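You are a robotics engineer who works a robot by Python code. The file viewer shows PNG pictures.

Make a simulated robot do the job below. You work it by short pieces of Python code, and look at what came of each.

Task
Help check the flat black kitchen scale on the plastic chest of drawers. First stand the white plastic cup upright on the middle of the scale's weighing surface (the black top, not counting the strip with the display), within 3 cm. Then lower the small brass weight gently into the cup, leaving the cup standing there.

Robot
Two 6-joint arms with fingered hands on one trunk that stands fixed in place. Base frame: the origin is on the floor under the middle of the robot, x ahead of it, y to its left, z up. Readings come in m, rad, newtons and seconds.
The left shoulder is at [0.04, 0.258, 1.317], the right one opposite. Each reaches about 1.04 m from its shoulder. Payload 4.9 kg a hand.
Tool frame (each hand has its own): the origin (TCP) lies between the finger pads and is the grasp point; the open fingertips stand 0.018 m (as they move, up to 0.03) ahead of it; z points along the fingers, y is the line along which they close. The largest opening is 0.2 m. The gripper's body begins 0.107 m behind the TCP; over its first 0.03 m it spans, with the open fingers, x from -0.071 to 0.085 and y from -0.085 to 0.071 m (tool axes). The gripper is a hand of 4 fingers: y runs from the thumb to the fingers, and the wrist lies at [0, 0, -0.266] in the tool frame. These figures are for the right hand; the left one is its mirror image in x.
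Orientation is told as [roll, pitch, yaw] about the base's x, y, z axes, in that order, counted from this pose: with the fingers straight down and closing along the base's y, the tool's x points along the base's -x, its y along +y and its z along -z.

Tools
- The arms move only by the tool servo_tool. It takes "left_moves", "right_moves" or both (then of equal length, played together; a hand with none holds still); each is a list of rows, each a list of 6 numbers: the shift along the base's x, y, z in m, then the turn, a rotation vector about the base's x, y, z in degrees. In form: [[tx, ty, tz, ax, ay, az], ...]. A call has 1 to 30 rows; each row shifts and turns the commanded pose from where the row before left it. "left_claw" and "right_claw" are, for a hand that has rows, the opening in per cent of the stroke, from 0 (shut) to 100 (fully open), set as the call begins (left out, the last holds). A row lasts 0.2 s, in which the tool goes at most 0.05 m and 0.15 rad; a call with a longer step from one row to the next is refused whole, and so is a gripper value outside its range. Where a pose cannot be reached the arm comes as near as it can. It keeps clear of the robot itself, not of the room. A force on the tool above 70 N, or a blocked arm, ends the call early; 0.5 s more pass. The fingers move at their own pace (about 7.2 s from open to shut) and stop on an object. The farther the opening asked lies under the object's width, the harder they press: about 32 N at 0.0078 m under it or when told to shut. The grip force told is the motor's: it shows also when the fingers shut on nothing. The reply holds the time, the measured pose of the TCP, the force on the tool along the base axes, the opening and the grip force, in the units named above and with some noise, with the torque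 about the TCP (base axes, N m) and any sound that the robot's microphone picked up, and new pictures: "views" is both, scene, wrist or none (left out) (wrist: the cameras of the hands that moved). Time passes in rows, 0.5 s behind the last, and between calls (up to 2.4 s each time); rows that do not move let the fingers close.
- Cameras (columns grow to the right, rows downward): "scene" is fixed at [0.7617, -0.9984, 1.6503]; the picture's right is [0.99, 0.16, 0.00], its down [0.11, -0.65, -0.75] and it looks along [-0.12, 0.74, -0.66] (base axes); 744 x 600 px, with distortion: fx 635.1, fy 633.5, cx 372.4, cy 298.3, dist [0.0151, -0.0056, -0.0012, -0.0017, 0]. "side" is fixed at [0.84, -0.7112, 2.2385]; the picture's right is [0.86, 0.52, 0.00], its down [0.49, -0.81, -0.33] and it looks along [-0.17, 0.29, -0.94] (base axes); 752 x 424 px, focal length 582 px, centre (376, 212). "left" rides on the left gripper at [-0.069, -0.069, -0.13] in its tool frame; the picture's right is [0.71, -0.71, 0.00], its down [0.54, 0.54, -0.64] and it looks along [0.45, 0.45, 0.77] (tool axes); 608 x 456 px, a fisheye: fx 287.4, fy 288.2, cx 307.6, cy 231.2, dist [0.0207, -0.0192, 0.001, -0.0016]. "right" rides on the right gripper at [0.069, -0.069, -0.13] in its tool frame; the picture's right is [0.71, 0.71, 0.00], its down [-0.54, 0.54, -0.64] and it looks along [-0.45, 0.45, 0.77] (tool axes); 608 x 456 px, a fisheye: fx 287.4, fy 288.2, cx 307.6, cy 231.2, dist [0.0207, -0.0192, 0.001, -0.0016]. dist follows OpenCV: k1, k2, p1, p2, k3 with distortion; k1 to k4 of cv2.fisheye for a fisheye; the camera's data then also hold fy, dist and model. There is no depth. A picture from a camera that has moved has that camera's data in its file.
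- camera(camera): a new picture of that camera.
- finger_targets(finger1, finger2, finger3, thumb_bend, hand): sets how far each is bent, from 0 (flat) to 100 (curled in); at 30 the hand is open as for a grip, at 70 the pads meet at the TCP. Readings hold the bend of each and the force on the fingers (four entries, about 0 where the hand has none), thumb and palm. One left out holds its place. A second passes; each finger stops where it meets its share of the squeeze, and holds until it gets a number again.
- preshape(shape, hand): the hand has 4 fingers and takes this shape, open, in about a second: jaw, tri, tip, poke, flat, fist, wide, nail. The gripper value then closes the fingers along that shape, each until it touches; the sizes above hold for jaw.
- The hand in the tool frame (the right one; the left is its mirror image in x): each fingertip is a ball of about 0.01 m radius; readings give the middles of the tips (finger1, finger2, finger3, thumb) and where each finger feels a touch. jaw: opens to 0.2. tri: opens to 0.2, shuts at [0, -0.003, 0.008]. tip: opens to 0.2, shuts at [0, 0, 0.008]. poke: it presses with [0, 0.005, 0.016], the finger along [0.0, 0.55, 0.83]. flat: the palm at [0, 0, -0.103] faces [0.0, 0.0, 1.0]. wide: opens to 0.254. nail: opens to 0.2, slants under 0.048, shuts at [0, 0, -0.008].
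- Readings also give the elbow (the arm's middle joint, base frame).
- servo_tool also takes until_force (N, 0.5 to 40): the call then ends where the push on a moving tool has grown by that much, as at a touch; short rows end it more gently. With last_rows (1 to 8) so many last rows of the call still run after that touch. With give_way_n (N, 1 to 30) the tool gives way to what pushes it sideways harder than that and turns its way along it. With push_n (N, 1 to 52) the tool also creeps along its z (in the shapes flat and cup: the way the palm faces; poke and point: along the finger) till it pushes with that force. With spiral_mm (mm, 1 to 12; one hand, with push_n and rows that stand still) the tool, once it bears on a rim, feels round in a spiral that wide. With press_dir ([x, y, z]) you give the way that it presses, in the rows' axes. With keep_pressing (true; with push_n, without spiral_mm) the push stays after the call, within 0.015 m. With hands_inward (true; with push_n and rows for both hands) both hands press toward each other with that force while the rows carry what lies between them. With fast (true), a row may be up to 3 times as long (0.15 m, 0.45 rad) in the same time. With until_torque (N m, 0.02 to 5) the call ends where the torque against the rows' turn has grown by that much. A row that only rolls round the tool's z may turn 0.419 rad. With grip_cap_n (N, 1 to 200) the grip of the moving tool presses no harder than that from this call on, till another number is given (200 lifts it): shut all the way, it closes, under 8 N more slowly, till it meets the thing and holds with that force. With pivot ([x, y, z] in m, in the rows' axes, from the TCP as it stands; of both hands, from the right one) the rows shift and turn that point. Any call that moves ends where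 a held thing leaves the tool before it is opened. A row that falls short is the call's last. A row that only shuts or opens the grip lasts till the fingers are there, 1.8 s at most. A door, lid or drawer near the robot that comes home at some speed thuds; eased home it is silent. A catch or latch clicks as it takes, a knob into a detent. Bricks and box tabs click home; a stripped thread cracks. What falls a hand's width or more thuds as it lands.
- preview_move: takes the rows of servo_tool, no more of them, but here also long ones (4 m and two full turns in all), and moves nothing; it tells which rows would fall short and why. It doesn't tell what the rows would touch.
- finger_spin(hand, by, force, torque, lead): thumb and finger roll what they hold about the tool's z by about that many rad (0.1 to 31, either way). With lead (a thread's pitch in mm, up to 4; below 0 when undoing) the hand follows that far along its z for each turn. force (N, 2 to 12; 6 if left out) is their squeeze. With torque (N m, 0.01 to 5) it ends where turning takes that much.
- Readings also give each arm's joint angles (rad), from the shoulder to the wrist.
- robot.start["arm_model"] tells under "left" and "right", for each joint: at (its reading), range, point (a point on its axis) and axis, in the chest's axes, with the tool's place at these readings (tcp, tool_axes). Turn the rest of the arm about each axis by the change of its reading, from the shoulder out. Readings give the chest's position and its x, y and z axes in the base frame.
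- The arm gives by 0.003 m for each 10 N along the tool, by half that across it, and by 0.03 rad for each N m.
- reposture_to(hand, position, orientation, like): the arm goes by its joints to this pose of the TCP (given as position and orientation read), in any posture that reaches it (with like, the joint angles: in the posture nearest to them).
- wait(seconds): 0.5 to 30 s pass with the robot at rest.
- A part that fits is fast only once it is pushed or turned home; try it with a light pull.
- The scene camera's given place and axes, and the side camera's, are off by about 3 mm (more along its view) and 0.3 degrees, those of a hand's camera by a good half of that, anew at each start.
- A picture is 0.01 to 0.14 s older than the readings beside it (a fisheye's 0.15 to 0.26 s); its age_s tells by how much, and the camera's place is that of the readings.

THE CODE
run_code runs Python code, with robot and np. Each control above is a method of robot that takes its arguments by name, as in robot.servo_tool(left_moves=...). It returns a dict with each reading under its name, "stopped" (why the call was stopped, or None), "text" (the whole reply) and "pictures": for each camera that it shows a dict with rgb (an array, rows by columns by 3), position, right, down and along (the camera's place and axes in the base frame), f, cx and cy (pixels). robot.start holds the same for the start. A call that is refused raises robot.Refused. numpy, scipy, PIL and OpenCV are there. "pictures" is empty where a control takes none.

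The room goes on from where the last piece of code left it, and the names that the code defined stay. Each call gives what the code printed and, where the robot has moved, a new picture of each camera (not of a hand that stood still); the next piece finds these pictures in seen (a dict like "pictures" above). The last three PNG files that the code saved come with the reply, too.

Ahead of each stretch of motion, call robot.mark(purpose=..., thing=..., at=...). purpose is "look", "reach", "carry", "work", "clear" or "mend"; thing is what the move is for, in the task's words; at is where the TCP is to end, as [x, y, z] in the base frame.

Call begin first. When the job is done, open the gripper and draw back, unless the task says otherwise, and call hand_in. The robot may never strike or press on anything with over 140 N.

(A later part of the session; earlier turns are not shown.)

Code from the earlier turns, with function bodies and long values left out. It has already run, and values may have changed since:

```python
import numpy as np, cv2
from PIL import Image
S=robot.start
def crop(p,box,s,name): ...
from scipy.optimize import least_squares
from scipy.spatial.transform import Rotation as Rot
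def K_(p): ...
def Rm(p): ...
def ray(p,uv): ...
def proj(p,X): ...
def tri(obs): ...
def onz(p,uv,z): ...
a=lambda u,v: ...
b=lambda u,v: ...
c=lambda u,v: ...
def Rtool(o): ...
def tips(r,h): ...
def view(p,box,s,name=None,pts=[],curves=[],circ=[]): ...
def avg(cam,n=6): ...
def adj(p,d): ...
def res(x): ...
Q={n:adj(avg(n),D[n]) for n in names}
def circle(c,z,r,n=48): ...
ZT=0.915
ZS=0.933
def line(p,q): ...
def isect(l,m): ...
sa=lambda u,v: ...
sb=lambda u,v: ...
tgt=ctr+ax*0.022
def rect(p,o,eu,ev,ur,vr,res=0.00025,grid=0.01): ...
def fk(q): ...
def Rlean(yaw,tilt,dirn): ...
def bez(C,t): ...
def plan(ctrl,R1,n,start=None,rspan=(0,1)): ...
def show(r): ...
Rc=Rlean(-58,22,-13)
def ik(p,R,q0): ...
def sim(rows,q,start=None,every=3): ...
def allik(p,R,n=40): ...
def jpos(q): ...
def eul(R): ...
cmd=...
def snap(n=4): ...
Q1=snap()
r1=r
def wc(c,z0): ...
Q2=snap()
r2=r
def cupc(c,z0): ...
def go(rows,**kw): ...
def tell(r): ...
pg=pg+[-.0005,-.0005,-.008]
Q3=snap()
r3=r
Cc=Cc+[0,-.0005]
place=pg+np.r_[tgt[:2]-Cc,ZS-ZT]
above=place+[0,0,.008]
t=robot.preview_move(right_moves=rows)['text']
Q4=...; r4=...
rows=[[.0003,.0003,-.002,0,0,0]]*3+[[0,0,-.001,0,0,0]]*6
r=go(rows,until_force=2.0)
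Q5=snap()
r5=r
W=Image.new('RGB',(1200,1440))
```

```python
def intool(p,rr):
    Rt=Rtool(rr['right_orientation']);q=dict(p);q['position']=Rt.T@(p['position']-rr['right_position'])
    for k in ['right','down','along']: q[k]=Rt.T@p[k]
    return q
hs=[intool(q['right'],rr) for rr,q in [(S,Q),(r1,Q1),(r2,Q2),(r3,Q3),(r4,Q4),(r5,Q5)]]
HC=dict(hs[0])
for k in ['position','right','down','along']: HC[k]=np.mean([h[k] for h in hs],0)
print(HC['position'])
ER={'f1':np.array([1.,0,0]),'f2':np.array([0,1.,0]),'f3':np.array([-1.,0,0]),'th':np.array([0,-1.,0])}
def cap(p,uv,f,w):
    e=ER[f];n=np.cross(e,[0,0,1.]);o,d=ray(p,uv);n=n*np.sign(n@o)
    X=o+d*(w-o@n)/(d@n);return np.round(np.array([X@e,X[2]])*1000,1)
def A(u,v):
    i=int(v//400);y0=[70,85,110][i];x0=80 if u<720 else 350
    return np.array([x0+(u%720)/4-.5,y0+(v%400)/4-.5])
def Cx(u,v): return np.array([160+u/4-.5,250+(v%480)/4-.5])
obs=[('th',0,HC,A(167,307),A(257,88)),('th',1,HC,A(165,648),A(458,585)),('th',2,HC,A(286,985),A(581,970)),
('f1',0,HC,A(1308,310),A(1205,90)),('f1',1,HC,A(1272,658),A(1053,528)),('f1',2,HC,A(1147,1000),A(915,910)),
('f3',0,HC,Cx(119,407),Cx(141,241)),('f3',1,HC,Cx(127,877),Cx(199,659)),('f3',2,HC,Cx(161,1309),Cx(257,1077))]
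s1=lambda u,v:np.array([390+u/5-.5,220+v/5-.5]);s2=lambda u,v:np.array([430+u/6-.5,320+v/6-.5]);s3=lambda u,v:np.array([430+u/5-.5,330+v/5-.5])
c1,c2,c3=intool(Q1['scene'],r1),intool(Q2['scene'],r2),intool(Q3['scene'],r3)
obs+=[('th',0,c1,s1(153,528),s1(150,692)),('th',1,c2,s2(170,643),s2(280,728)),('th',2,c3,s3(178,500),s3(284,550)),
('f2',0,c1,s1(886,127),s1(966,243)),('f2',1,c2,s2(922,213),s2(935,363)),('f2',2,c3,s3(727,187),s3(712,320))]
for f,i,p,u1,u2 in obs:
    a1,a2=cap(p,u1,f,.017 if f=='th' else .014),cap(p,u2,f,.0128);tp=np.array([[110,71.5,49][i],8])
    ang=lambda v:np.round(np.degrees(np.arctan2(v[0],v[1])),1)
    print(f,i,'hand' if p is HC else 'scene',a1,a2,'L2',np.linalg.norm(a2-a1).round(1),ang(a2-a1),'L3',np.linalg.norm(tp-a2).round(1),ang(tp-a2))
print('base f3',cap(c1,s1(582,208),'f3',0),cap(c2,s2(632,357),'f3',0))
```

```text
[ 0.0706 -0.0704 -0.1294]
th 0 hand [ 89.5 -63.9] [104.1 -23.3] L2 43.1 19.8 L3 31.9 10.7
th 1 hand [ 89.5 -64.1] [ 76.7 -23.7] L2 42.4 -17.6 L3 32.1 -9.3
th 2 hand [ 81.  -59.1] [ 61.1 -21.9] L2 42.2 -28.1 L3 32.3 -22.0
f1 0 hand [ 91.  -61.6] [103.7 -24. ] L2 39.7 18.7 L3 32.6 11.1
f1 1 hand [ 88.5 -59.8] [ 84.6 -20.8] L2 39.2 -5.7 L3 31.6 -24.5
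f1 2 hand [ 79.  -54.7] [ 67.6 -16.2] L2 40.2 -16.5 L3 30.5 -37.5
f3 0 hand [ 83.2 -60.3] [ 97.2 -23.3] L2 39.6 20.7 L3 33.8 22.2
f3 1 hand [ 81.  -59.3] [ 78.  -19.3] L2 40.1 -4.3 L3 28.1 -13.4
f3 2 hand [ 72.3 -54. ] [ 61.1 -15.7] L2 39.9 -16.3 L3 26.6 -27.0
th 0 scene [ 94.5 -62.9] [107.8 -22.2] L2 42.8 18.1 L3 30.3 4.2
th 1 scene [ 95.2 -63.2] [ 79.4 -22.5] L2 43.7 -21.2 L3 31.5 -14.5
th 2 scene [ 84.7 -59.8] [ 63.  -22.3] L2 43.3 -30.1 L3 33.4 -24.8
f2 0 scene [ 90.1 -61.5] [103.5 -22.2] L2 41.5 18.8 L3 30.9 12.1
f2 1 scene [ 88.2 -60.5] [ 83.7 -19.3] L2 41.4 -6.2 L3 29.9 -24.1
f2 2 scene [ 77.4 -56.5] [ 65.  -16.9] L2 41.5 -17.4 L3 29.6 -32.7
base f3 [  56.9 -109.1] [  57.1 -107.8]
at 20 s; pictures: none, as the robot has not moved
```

```python
from scipy.optimize import minimize, fsolve
def chain(f,r,z=8.):
    if f=='th': B=np.array([56.,-111.]);Ls=[59.5,43,32];angs=lambda x:[x[0],x[0]-x[1],x[0]-x[1]+.1]
    else: B=np.array([56.,-110.5]);Ls=[60,40.5,31];angs=lambda x:[x[0],x[0]-x[1],x[0]-1.5*x[1]]
    def pts_(x): return B+np.vstack([[0,0],np.cumsum([[L*np.sin(a_),L*np.cos(a_)] for L,a_ in zip(Ls,angs(x))],0)])
    x=least_squares(lambda x:pts_(x)[-1]-[r,z],[.2,.6],bounds=([-2,0],[2,2])).x
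    p=pts_(x);return np.outer(p[:,0],ER[f])+np.outer(p[:,1],[0,0,1]),np.degrees(angs(x))
for f in ['th','f3']:
    for rr in [71.5,49,33,17,10,.5]: print(f,rr,chain(f,rr)[1].round(1))
def samp(ch):
    P_=[];R_=[]
    for i,rad in enumerate([12,11.5,10.5]):
        for t in np.linspace(0,1,14): P_.append(ch[i]+(ch[i+1]-ch[i])*t);R_.append(rad)
    return np.array(P_),np.array(R_)
def walld(X,Rin=40.):   # signed distance to the cup's inner wall (mm), floor z=4, rim z=84
    rho=np.hypot(X[:,0],X[:,1]);z=X[:,2]
    return np.where(z<84,Rin-(84-z)*7/80-rho,np.where(rho<Rin,np.hypot(Rin-rho,z-84),np.where(rho<46,z-84,np.hypot(rho-46,z-84))))
def best(chA,chB,tiltmax=0.0,hg=33):
    PA,RA=samp(chA);PB,RB=samp(chB);PP=np.vstack([PA,PB]);RR=np.r_[RA,RB]
    m=(chA[-1]+chB[-1])/2;ex=chB[-1]-chA[-1];ex/=np.linalg.norm(ex)
    up=(chA[2]+chB[2])/2-m;up-=ex*(up@ex);up/=np.linalg.norm(up);F=np.array([ex,np.cross(up,ex),up])
    t=np.linspace(0,2*np.pi,16);WB=np.c_[16.5*np.cos(t),16.5*np.sin(t),np.full(16,-hg)]
    def con(x):
        Ry=Rot.from_rotvec([0,x[4]/50,0]).as_matrix();R=Ry@Rot.from_rotvec([x[3]/50,0,0]).as_matrix()@F
        return np.r_[walld((PP-m)@R.T+x[:3])-RR,walld(WB@Ry.T+x[:3])-1]
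    s=minimize(lambda x:x[2],[0,0,90,0,0],constraints={'type':'ineq','fun':con},bounds=[(-20,20),(-20,20),(30,100),(-30,30),(-50*tiltmax-1e-6,50*tiltmax+1e-6)],method='SLSQP')
    x=s.x;R=Rot.from_rotvec([0,x[4]/50,0]).as_matrix()@Rot.from_rotvec([x[3]/50,0,0]).as_matrix()@F
    return dict(drop=round(x[2]-hg-4,1),xy=x[:2].round(1),roll=np.degrees(x[3:]/50).round(1),tilt=np.degrees(np.arccos(-R[2,2])).round(1),up_in_tool=R[2].round(3),ok=con(x).min().round(2))
print('opposite',best(chain('th',17)[0],chain('f2',17)[0]))
print('opposite poke',best(chain('th',.5)[0],chain('f2',33.5)[0]))
for rt,zt in [(33,8),(24,8),(10,8),(.5,8),(-8,3),(-15,-3),(-8,-3),(0,0)]:
    rf=np.sqrt(34.5**2-rt**2-(8-zt)**2)
    print('adj',rt,zt,rf.round(1),best(chain('th',rt,zt)[0],chain('f3',rf)[0]),best(chain('th',rt,zt)[0],chain('f3',rf)[0],.2)['drop'])
for rf,zf in [(0,4),(-10,-3),(-10,-8)]:
    rt=np.sqrt(34.5**2-rf**2-(8-zf)**2)
    print('adj2',rf,zf,rt.round(1),best(chain('th',rt)[0],chain('f3',rf,zf)[0]))
```

```text
th 71.5 [ 37.7 -18.6 -12.9]
th 49 [ 27.8 -30.1 -24.3]
th 33 [ 18.  -36.  -30.3]
th 17 [  5.9 -39.5 -33.7]
th 10 [ -0.5 -39.9 -34.1]
th 0.5 [-11.1 -38.4 -32.7]
f3 71.5 [ 33.2  -5.8 -25.3]
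f3 49 [ 23.3 -17.1 -37.3]
f3 33 [ 13.4 -23.6 -42.1]
f3 17 [  1.  -28.1 -42.7]
f3 10 [ -5.7 -29.2 -40.9]
f3 0.5 [-19.2 -28.1 -32.6]
opposite {'drop': np.float64(35.0), 'xy': array([-2.4,  0. ]), 'roll': array([ 0., -0.]), 'tilt': np.float64(0.0), 'up_in_tool': array([ 0.,  0., -1.]), 'ok': np.float64(0.0)}
opposite poke {'drop': np.float64(34.4), 'xy': array([-2.5,  0. ]), 'roll': array([ 0., -0.]), 'tilt': np.float64(0.0), 'up_in_tool': array([ 0.,  0., -1.]), 'ok': np.float64(-0.0)}
adj 33 8 10.1 {'drop': np.float64(22.9), 'xy': array([5.4, 1.1]), 'roll': array([2.7, 0. ]), 'tilt': np.float64(22.6), 'up_in_tool': array([-0.368, -0.112, -0.923]), 'ok': np.float64(-0.0)} 20.1
adj 24 8 24.8 {'drop': np.float64(25.6), 'xy': array([-2.6,  0.8]), 'roll': array([1.5, 0. ]), 'tilt': np.float64(27.1), 'up_in_tool': array([-0.317, -0.328, -0.89 ]), 'ok': np.float64(-0.0)} 25.5
adj 10 8 33.0 {'drop': np.float64(26.5), 'xy': array([-8.4,  1.9]), 'roll': array([ 6.5, -0. ]), 'tilt': np.float64(18.7), 'up_in_tool': array([-0.093, -0.306, -0.947]), 'ok': np.float64(-0.0)} 24.3
adj 0.5 8 34.5 {'drop': np.float64(24.8), 'xy': array([-10.3,   0.4]), 'roll': array([11.1, -0. ]), 'tilt': np.float64(8.3), 'up_in_tool': array([-0.002, -0.144, -0.99 ]), 'ok': np.float64(-0.0)} 22.1
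adj -8 3 33.2 {'drop': np.float64(20.0), 'xy': array([-9.5,  2.7]), 'roll': array([ 6.6, -0. ]), 'tilt': np.float64(12.2), 'up_in_tool': array([-0.103, -0.185, -0.977]), 'ok': np.float64(-0.0)} 18.3
adj -15 -3 29.1 {'drop': np.float64(12.9), 'xy': array([-7.5,  0.8]), 'roll': array([ 0.7, -0. ]), 'tilt': np.float64(21.2), 'up_in_tool': array([-0.197, -0.303, -0.933]), 'ok': np.float64(-0.0)} 12.4
adj -8 -3 31.7 {'drop': np.float64(19.3), 'xy': array([-5.4, -2. ]), 'roll': array([-2.2, -0. ]), 'tilt': np.float64(27.6), 'up_in_tool': array([-0.202, -0.417, -0.886]), 'ok': np.float64(-0.0)} 19.1
adj 0 0 33.6 {'drop': np.float64(23.5), 'xy': array([-5.8, -4.2]), 'roll': array([-5.7,  0. ]), 'tilt': np.float64(32.0), 'up_in_tool': array([-0.202, -0.491, -0.848]), 'ok': np.float64(-0.0)} 23.5
adj2 0 4 34.3 {'drop': np.float64(19.1), 'xy': array([5.8, 5.2]), 'roll': array([9.6, 0. ]), 'tilt': np.float64(15.1), 'up_in_tool': array([-0.235, -0.113, -0.965]), 'ok': np.float64(-0.0)}
adj2 -10 -3 31.1 {'drop': np.float64(13.7), 'xy': array([4.6, 4.6]), 'roll': array([7.4, 0. ]), 'tilt': np.float64(22.4), 'up_in_tool': array([-0.304, -0.229, -0.925]), 'ok': np.float64(0.0)}
adj2 -10 -8 28.9 {'drop': np.float64(14.2), 'xy': array([1. , 2.4]), 'roll': array([4.6, 0. ]), 'tilt': np.float64(32.7), 'up_in_tool': array([-0.439, -0.314, -0.842]), 'ok': np.float64(-0.0)}
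at 20 s; pictures: none, as the robot has not moved
```

```python
for rf,zf in [(-5,0),(-9,-4),(-13,-8),(-17,-12),(-21,-16)]:
    rt=np.sqrt(34.5**2-rf**2-(8-zf)**2)
    print('adj2',rf,zf,rt.round(1),best(chain('th',rt)[0],chain('f3',rf,zf)[0]))
def Rfrom(up,az):   # tool rotation with 'up' (tool axes) vertical and tool x at azimuth az
    up=np.array(up,float);up/=np.linalg.norm(up);e1=np.array([1.,0,0])-up*up[0];e1/=np.linalg.norm(e1)
    return Rot.from_rotvec([0,0,np.radians(az)]).as_matrix()@np.array([e1,np.cross(up,e1),up])
Wc=np.array([0.7510,-0.5843]);CupC=tgt[:2]+[.0005,0]
Rw=Rfrom([-.32,-.24,-.915],-135);m=np.array([.005,-.0155,.002])
qn=np.array(r['right_joint angles'])
for nm,X in [('hover',np.r_[Wc,ZT+.10]),('grasp',np.r_[Wc,ZT+.033]),('over',np.r_[CupC,1.07]),('in',np.r_[CupC,.984])]:
    q,e=ik(X-Rw@m,Rw,qn);print(nm,q,round(e,4),jpos(q)[3])
hover=np.r_[Wc,ZT+.10]-Rw@m
def handpts(p,R,rs):
    PP=[];RR=[]
    for f,rz in zip(['f1','f2','f3','th'],rs):
        P_,R_=samp(chain(f,*rz)[0]);PP.append(P_);RR.append(R_)
    return np.vstack(PP)/1000@R.T+p,np.concatenate(RR)/1000
def cupclear(X,RR):
    rho=np.linalg.norm(X[:,:2]-CupC,axis=1);z=X[:,2]-ZS
    a_=np.array([.0345,0]);b_=np.array([.0432,.081]);Y=np.c_[rho,z];t=np.clip((Y-a_)@(b_-a_)/((b_-a_)@(b_-a_)),0,1)
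    return (np.linalg.norm(Y-a_-t[:,None]*(b_-a_),axis=1)-(.0015+.0015*t)-RR)
p0=cmd['p']
rowsL=plan([p0+[0,0,.085],p0+[0,0,.13],hover+[0,.02,.08],hover],Rw,26,rspan=(.08,1))
print(np.linalg.norm(np.radians(np.array(rowsL)[:,3:]),axis=1).max())
p=p0.copy();R=cmd['R'].copy();cl=[]
for w in rowsL:
    p=p+w[:3];R=Rot.from_rotvec(np.radians(w[3:])).as_matrix()@R
    cl.append(cupclear(*handpts(p,R,[(68,8)]*4)).min())
print(np.array(cl))
print(robot.preview_move(right_moves=rowsL)['text'])
```

```text
adj2 -5 0 33.2 {'drop': np.float64(16.8), 'xy': array([4.8, 3.8]), 'roll': array([6.9, 0. ]), 'tilt': np.float64(20.7), 'up_in_tool': array([-0.305, -0.18 , -0.935]), 'ok': np.float64(-0.0)}
adj2 -9 -4 31.1 {'drop': np.float64(14.7), 'xy': array([3.7, 1.4]), 'roll': array([3.4, 0. ]), 'tilt': np.float64(27.2), 'up_in_tool': array([-0.395, -0.229, -0.89 ]), 'ok': np.float64(-0.0)}
adj2 -13 -8 27.7 {'drop': np.float64(11.7), 'xy': array([2.2, 2.5]), 'roll': array([4.7, 0. ]), 'tilt': np.float64(30.9), 'up_in_tool': array([-0.416, -0.301, -0.858]), 'ok': np.float64(-0.0)}
adj2 -17 -12 22.4 {'drop': np.float64(7.7), 'xy': array([ 0.2, -0.3]), 'roll': array([ 1.7, -0. ]), 'tilt': np.float64(37.0), 'up_in_tool': array([-0.502, -0.332, -0.799]), 'ok': np.float64(-0.0)}
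adj2 -21 -16 13.2 {'drop': np.float64(1.0), 'xy': array([-5. ,  0.3]), 'roll': array([ 2.8, -0. ]), 'tilt': np.float64(44.1), 'up_in_tool': array([-0.564, -0.408, -0.718]), 'ok': np.float64(0.0)}
hover [ 0.7804  0.6082  0.      1.1558  1.2395 -1.956  -1.8983] 0.0 [ 0.2787 -0.4713  1.1224]
grasp [ 0.7058  0.5874  0.      1.1052  1.1582 -1.7897 -2.004 ] 0.0 [ 0.2664 -0.4649  1.1018]
over [ 0.7149  0.3124  0.      1.5894  1.2858 -2.4269 -1.3566] 0.0 [ 0.2975 -0.3727  1.0703]
in [ 0.5821  0.3038  0.      1.5621  1.0923 -2.1538 -1.5529] 0.0 [ 0.2631 -0.3697  1.0376]
0.11357365494642599
[0.0113 0.0109 0.0104 0.0095 0.0086 0.0069 0.0039 0.0055 0.0129 0.0215
 0.0278 0.0326 0.0403 0.0526 0.0474 0.0401 0.0367 0.0384 0.0443 0.0511
 0.057  0.0625 0.0673 0.0709 0.0732 0.0739]
every row is in reach
right fingertips at the last pose, as now bent (base frame): [[0.714, -0.603, 0.992], [0.718, -0.535, 0.996], [0.781, -0.538, 1.023], [0.778, -0.607, 1.02]]
at 20 s; pictures: scene, side
```

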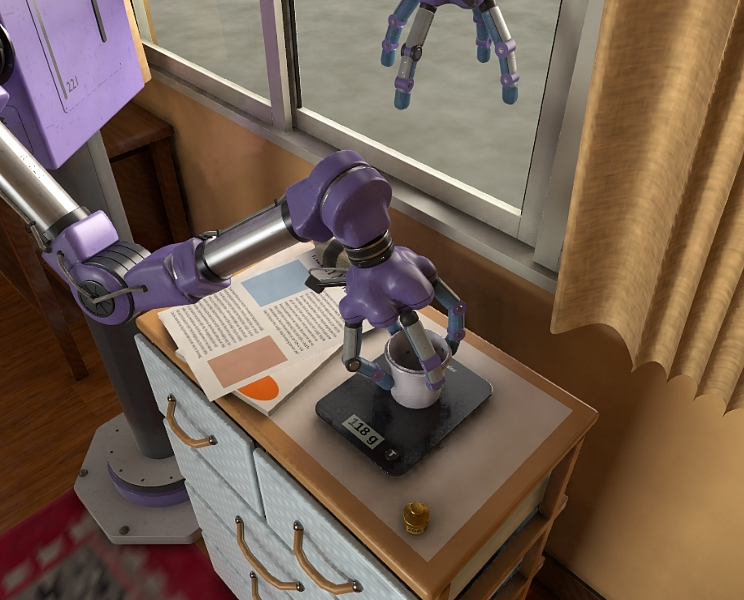

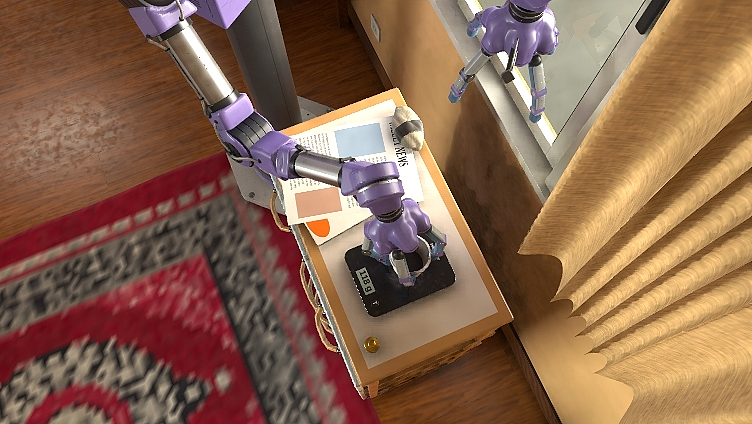

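```python
rowsL=plan([p0+[-.005,0,.095],p0+[-.015,.01,.14],hover+[0,.02,.08],hover],Rw,25,rspan=(.12,1))
p=p0.copy();R=cmd['R'].copy();cl=[]
for w in rowsL:
    p=p+w[:3];R=Rot.from_rotvec(np.radians(w[3:])).as_matrix()@R
    cl.append(cupclear(*handpts(p,R,[(72,8)]*4)).min())
t=robot.preview_move(right_moves=rowsL)['text'];print(min(cl),t)
if min(cl)>.008 and t.startswith('every'):
    robot.mark(purpose='clear',thing='white plastic cup',at=[float(x) for x in p0])
    r=go([[0]*6],right_claw=62)
    if r['right_gripper_width']>.115:
        robot.mark(purpose='reach',thing='small brass weight',at=[float(x) for x in hover-[0,0,.067]])
        r=go(rowsL)
        Q6=snap();r6=r
        view(Q6['side'],(330,205,510,385),6,'b.png',curves=cupc(CupC,ZS))
```

```text
0.011724700369255365 every row is in reach
right fingertips at the last pose, as now bent (base frame): [[0.714, -0.602, 0.992], [0.718, -0.534, 0.996], [0.781, -0.537, 1.023], [0.778, -0.606, 1.02]]
clock: 21.6
right_position: [0.728, -0.3842, 0.9948]
right_orientation: [0.279, -0.268, -1.051]
right_ft_force: [-0.1, 0.7, 0.1]
right_mean force: [0.2, 0.07, 0.69]
right_torque: [-0.01, -0.02, -0.01]
right_gripper_width: 0.1235
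right_gripper_force: 0.1
right_shape: jaw
right_bend: [45.0, 45.0, 45.0, 45.0]
right_finger forces: [0.0, 0.0, 0.1, 0.0, 0.0, 0.1]
right_fingertips: [[0.0718, 0.0, 0.0081], [-0.0008, 0.0714, 0.0077], [-0.0722, 0.0004, 0.0085], [-0.0001, -0.0726, 0.0074]]
right_joint angles: [0.637, 0.248, 0.0, 1.522, 0.956, -2.231, 0.192]
right_elbow: [0.2811, -0.3484, 1.0436]
right joints allow a turn about the tool's z of: [2.793, -3.142]
cmd [ 0.7276 -0.384   0.9947]
clock: 27.1
right_position: [0.7442, -0.5702, 1.0163]
right_orientation: [-0.258, -0.327, 0.785]
right_ft_force: [1.0, 0.1, 0.5]
right_torque: [0.02, -0.01, 0.01]
right_gripper_width: 0.124
right_gripper_force: 0.2
right_shape: jaw
right_bend: [45.0, 45.0, 45.0, 45.0]
right_finger forces: [0.1, 0.1, 0.0, 0.0, 0.0, 0.0]
right_fingertips: [[0.0718, 0.0, 0.0081], [-0.0008, 0.0714, 0.0077], [-0.0722, 0.0004, 0.0085], [0.0003, -0.0719, 0.0093]]
right_joint angles: [0.78, 0.609, 0.0, 1.157, 1.239, -1.955, -1.899]
right_elbow: [0.2784, -0.471, 1.1188]
right joints allow a turn about the tool's z of: [4.887, -1.047]
cmd [ 0.7438 -0.5695  1.0147]
at 27 s; pictures: scene, right, side, b.png
```

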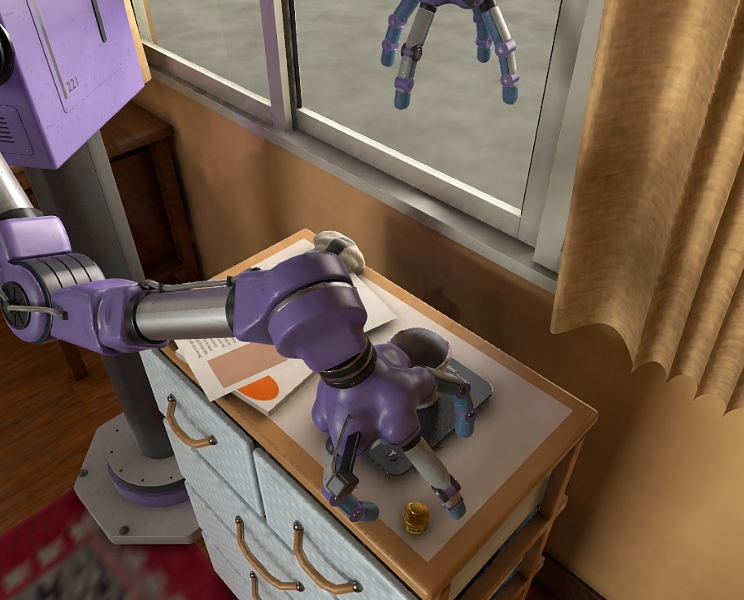

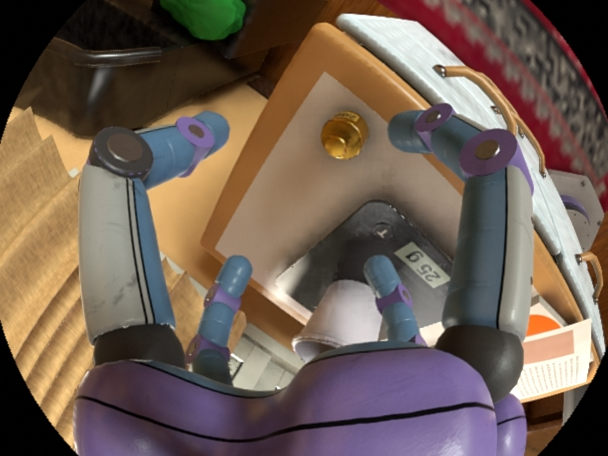

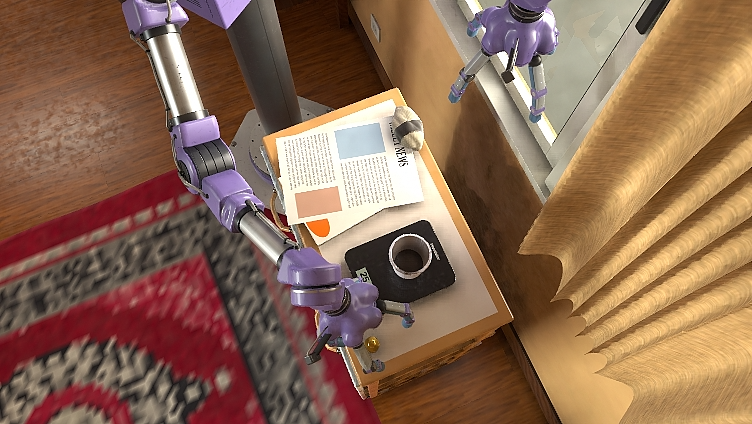

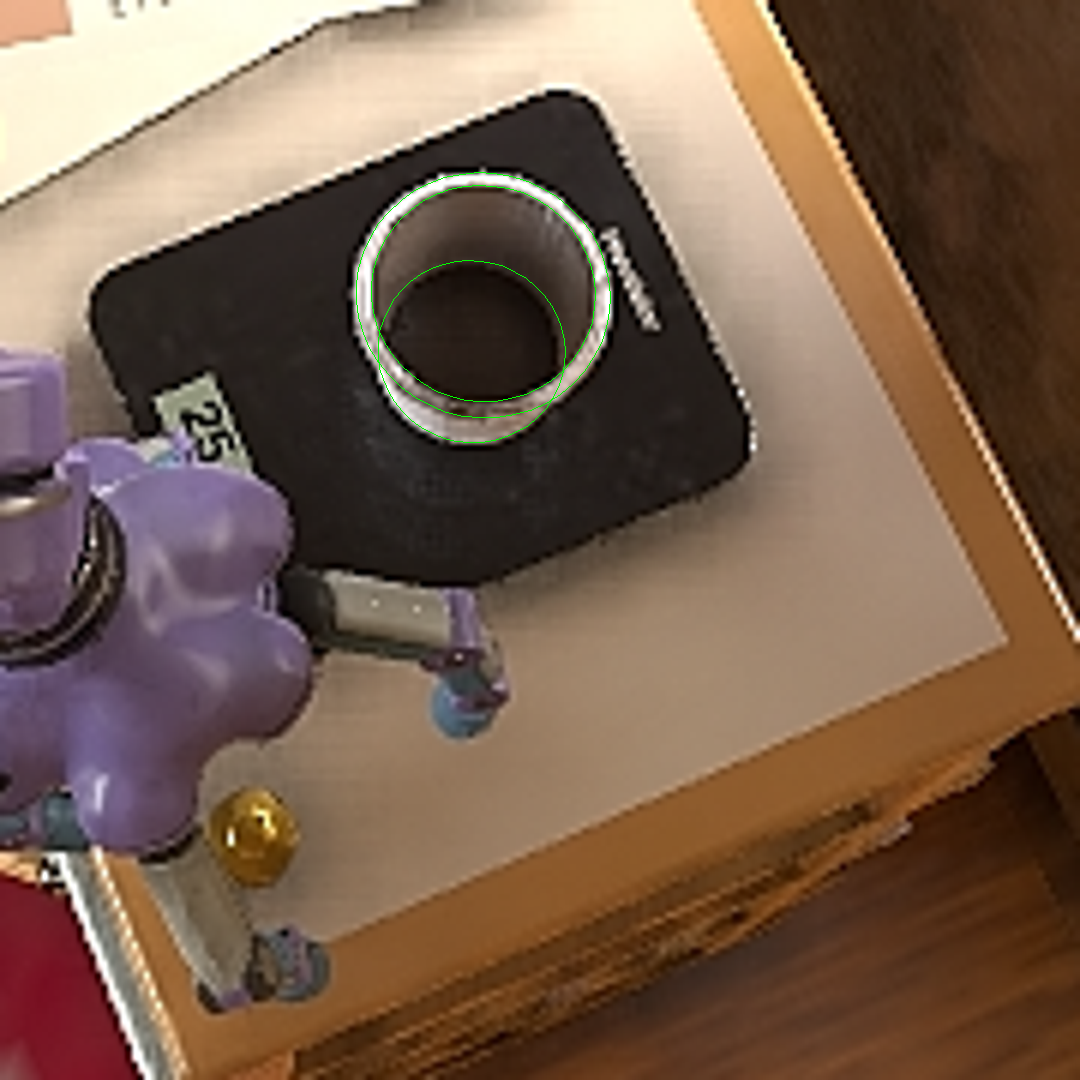

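```python
r=robot.finger_targets(finger1=38,finger2=56,finger3=75,thumb_bend=56,hand='right');tell(r)
Q7=snap();r7=r
view(Q7['right'],(200,80,440,320),4,'a.png',curves=wc(Wc,ZT),pts=list(tips(r,'right')))
view(Q7['scene'],(310,390,480,550),6,'b.png',curves=wc(Wc,ZT),circ=[(X,.01) for X in tips(r,'right')])
```

```text
clock: 28.3
right_position: [0.7442, -0.5704, 1.0166]
right_orientation: [-0.258, -0.327, 0.786]
right_ft_force: [-0.4, -0.7, -0.5]
right_mean force: [-0.09, -0.18, -0.09]
right_torque: [-0.02, 0.02, 0.02]
right_gripper_width: 0.0873
right_gripper_force: 0.0
right_shape: fingers
right_bend: [39.0, 49.0, 47.0, 54.0]
right_finger forces: [0.0, 0.0, 0.0, 0.0, 0.0, 0.1]
right_fingertips: [[0.0884, -0.0001, 0.0076], [0.0003, 0.0625, 0.0095], [-0.0662, 0.0001, 0.0106], [0.0, -0.0524, 0.009]]
right_joint angles: [0.78, 0.609, 0.0, 1.155, 1.239, -1.955, -1.899]
right_elbow: [0.2784, -0.471, 1.1188]
at 28 s; pictures: scene, right, side, a.png, b.png
```

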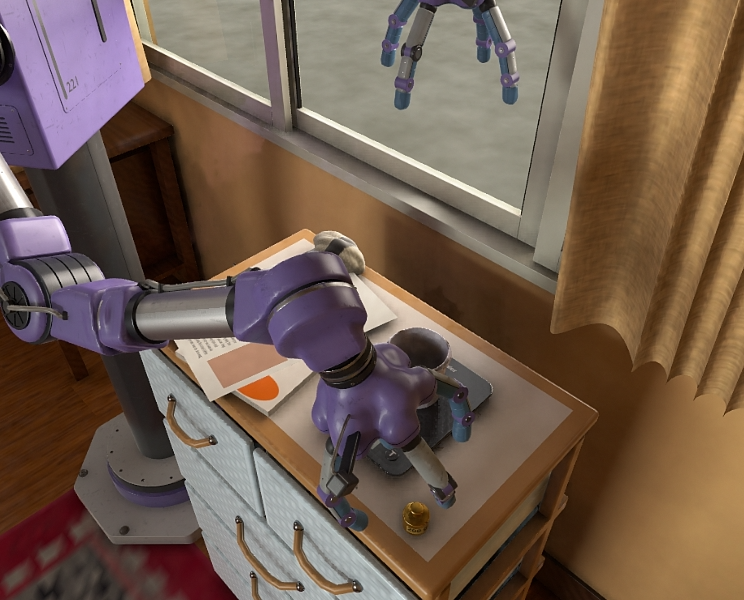

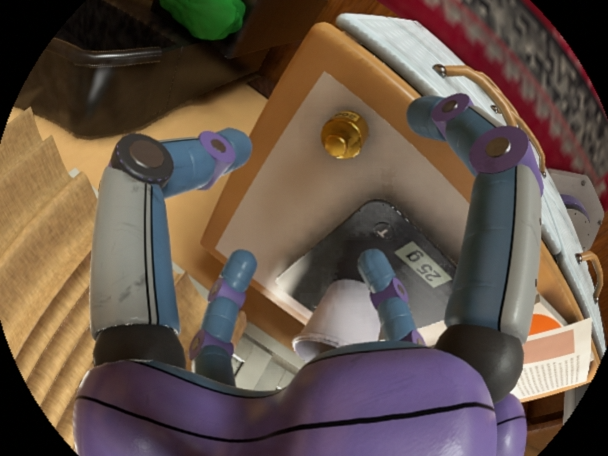

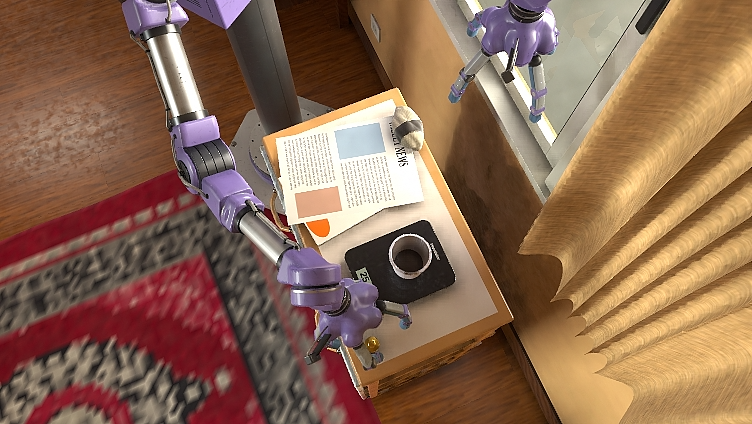

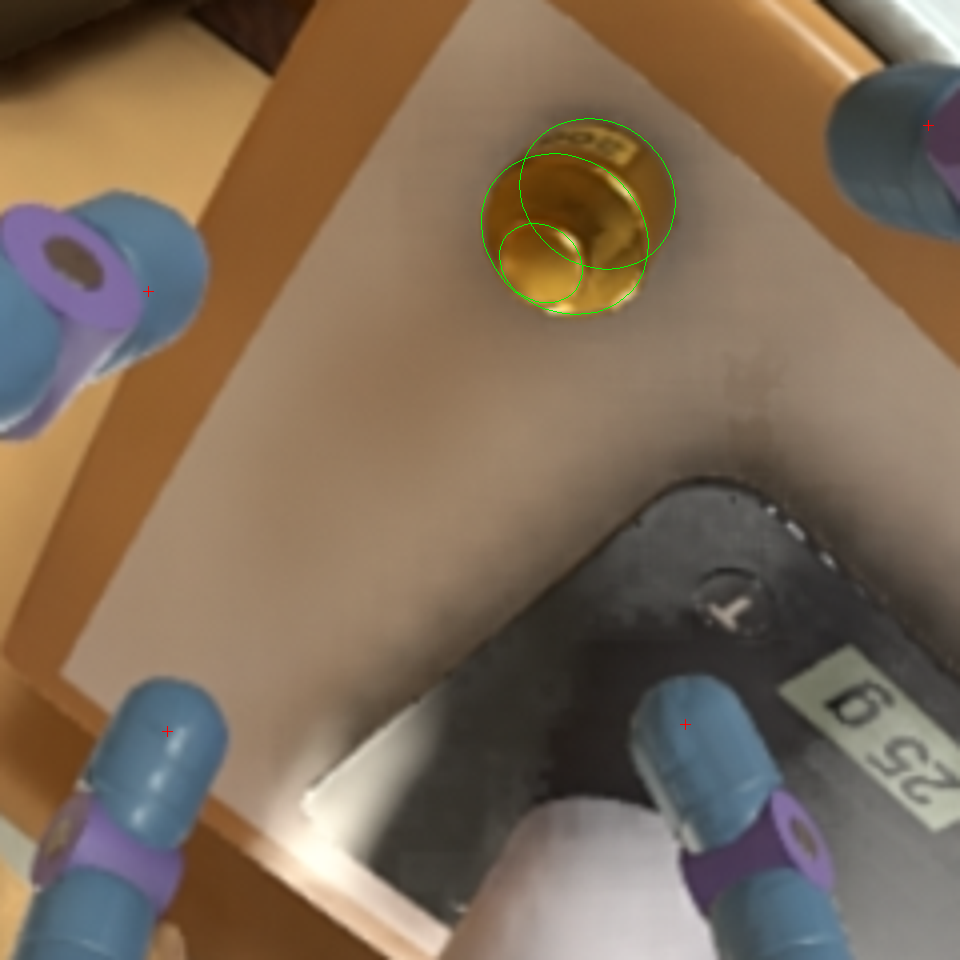

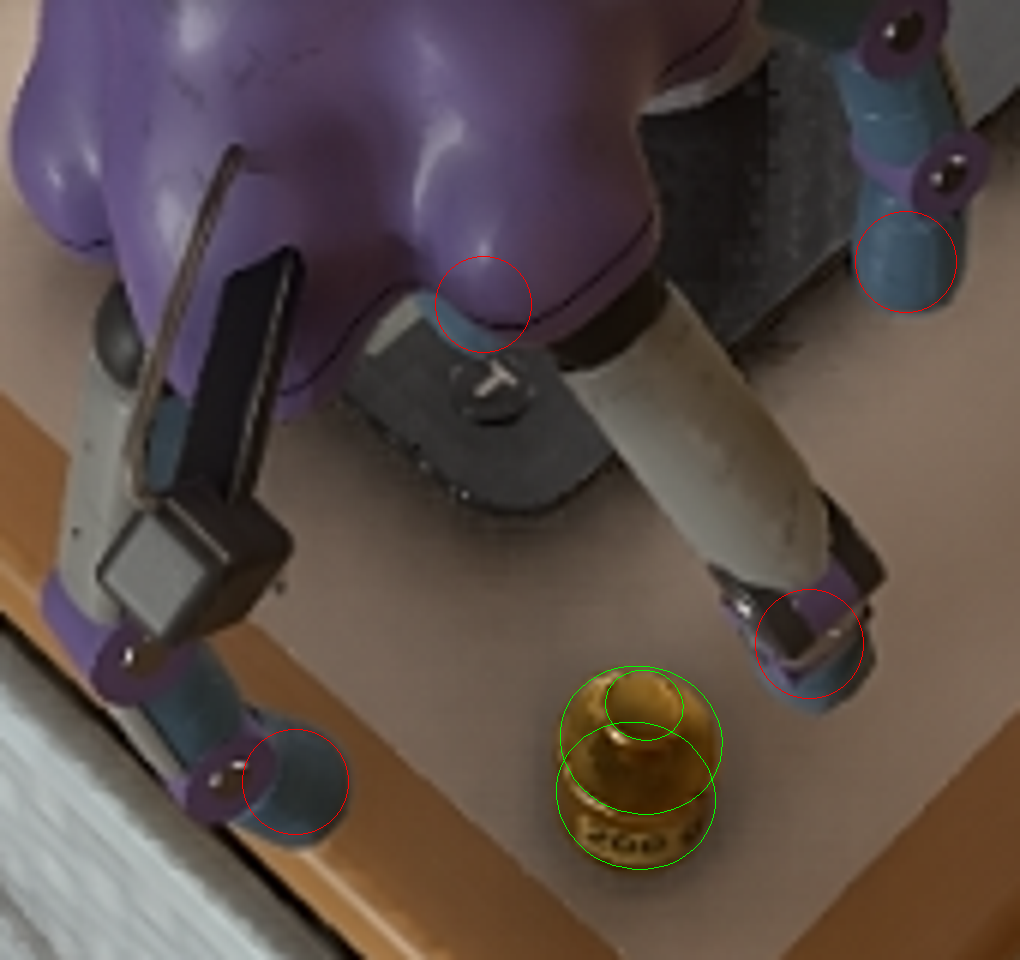

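```python
c_=robot.camera(camera='right');print(c_['text'],[k for k in c_])
Image.fromarray(c_['pictures']['right']['rgb']).save('a.png')
print(robot.preview_move(right_moves=[[0]*6])['text']);print(tips(r,'right'))
```

```text
taken ['stopped', 'text', 'taken', 'pictures']
every row is in reach
right fingertips at the last pose, as now bent (base frame): [[0.688, -0.628, 0.979], [0.709, -0.524, 0.992], [0.792, -0.525, 1.026], [0.78, -0.608, 1.019]]
[[ 0.6881 -0.6294  0.9813]
 [ 0.7087 -0.5239  0.9927]
 [ 0.7927 -0.5256  1.0281]
 [ 0.7806 -0.6089  1.021 ]]
at 28 s; pictures: scene, side, a.png
```

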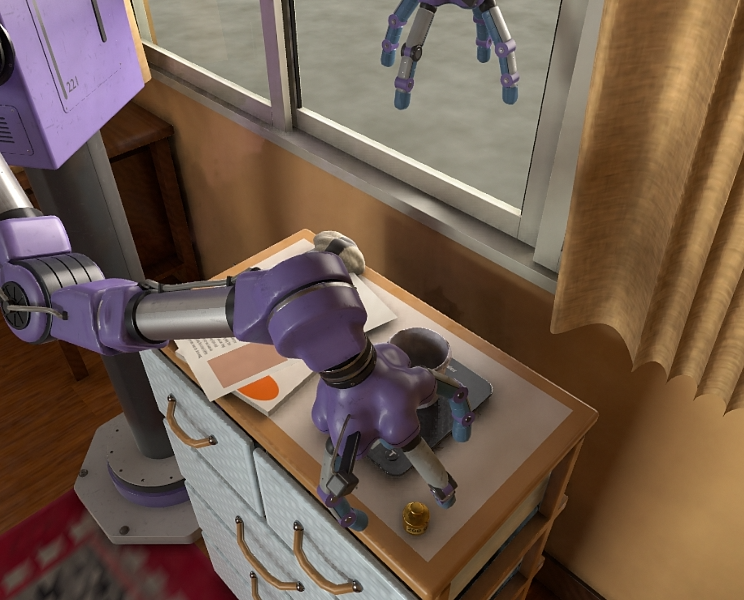

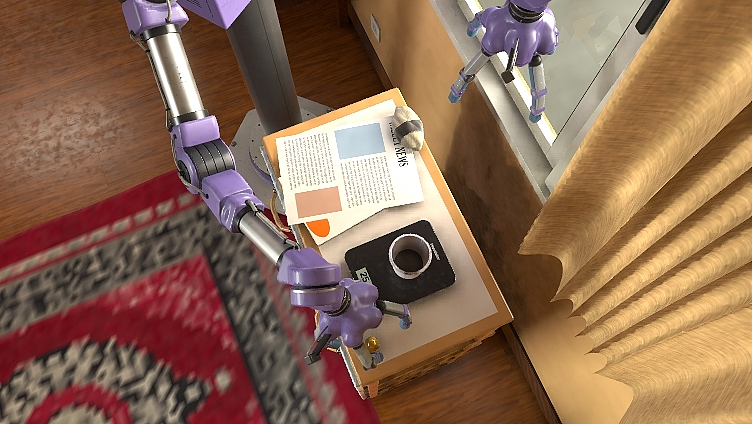

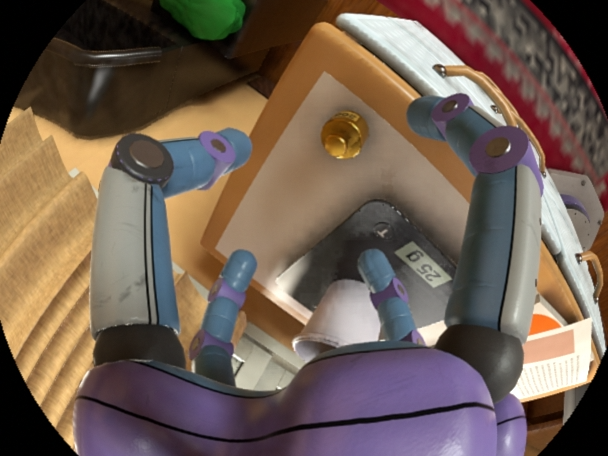

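```python
r=go(plan([cmd['p']+[0,0,-.022]],cmd['R'],5),grip_cap_n=30)
```

```text
clock: 29.9
right_position: [0.745, -0.5708, 0.9941]
right_orientation: [-0.256, -0.328, 0.784]
right_ft_force: [-0.1, -0.3, -0.4]
right_torque: [0.01, 0.0, 0.01]
right_gripper_width: 0.0852
right_gripper_force: 0.0
right_shape: fingers
right_bend: [38.0, 56.0, 65.0, 56.0]
right_finger forces: [0.0, 0.0, 0.1, 0.1, 0.0, 0.1]
right_fingertips: [[0.0886, -0.0001, 0.0086], [0.0006, 0.0453, 0.0081], [-0.0206, -0.0001, 0.009], [-0.0003, -0.0454, 0.0083]]
right_joint angles: [0.754, 0.602, 0.0, 1.143, 1.213, -1.901, -1.932]
right_elbow: [0.2721, -0.4709, 1.1131]
right joints allow a turn about the tool's z of: [4.887, -1.047]
cmd [ 0.7438 -0.5695  0.9927]
at 30 s; pictures: scene, right, side
```

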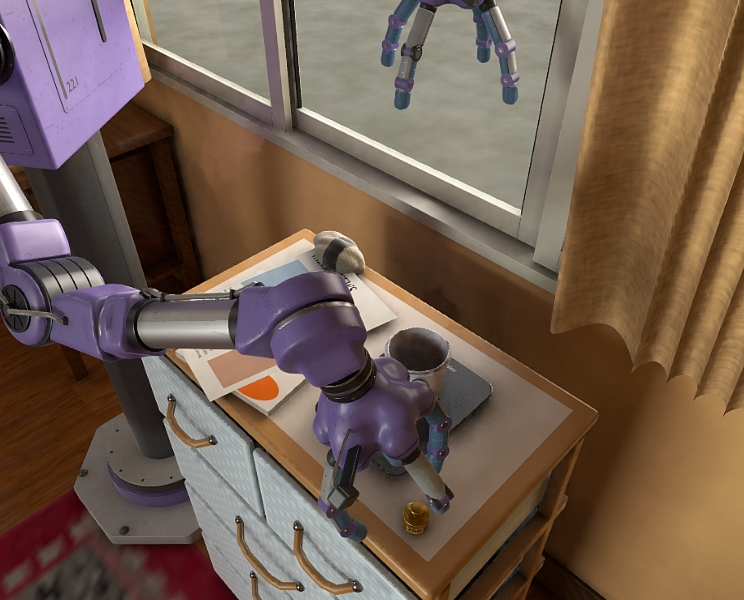

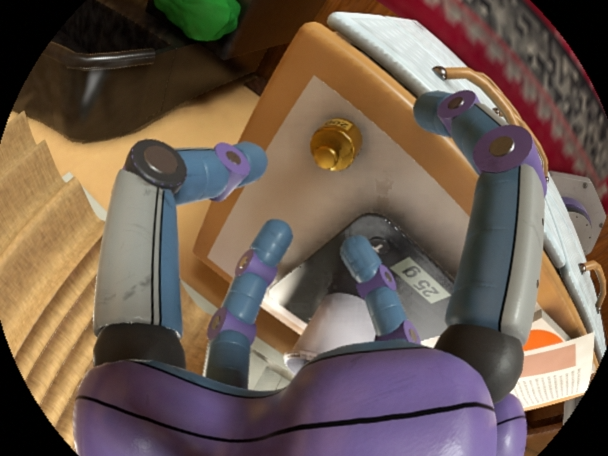

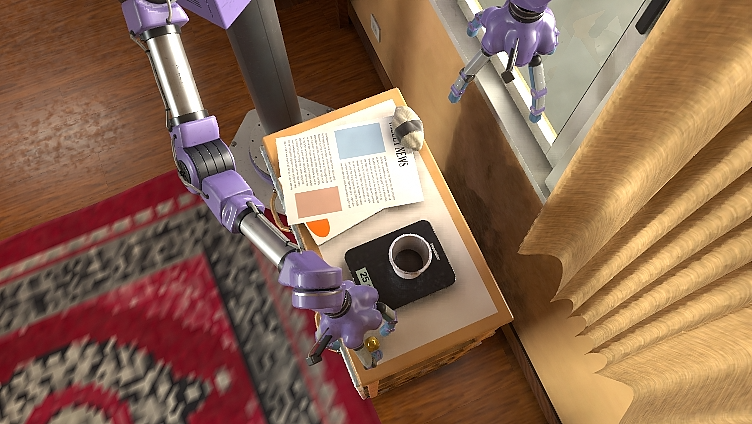

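```python
r=go(plan([cmd['p']+[0,0,-.010]],cmd['R'],5))
Q7=snap();r7=r
view(Q7['right'],(200,80,440,360),4,'a.png',curves=wc(Wc,ZT),pts=list(tips(r,'right')))
view(Q7['scene'],(310,390,480,560),6,'b.png',curves=wc(Wc,ZT),circ=[(X,.01) for X in tips(r,'right')])
```

```text
clock: 31.3
right_position: [0.7436, -0.5696, 0.9832]
right_orientation: [-0.26, -0.327, 0.786]
right_ft_force: [0.1, 0.0, 0.1]
right_torque: [-0.02, 0.03, -0.01]
right_gripper_width: 0.0852
right_gripper_force: 0.0
right_shape: fingers
right_bend: [38.0, 56.0, 75.0, 56.0]
right_finger forces: [0.0, 0.1, 0.0, 0.0, 0.0, 0.1]
right_fingertips: [[0.0886, -0.0001, 0.0086], [0.0006, 0.0453, 0.0081], [0.0014, 0.0003, 0.0002], [-0.0003, -0.0454, 0.0083]]
right_joint angles: [0.74, 0.6, 0.0, 1.14, 1.203, -1.876, -1.946]
right_elbow: [0.2714, -0.4693, 1.1134]
right joints allow a turn about the tool's z of: [4.887, -1.047]
cmd [ 0.7438 -0.5695  0.9827]
at 31 s; pictures: scene, right, side, a.png, b.png
```

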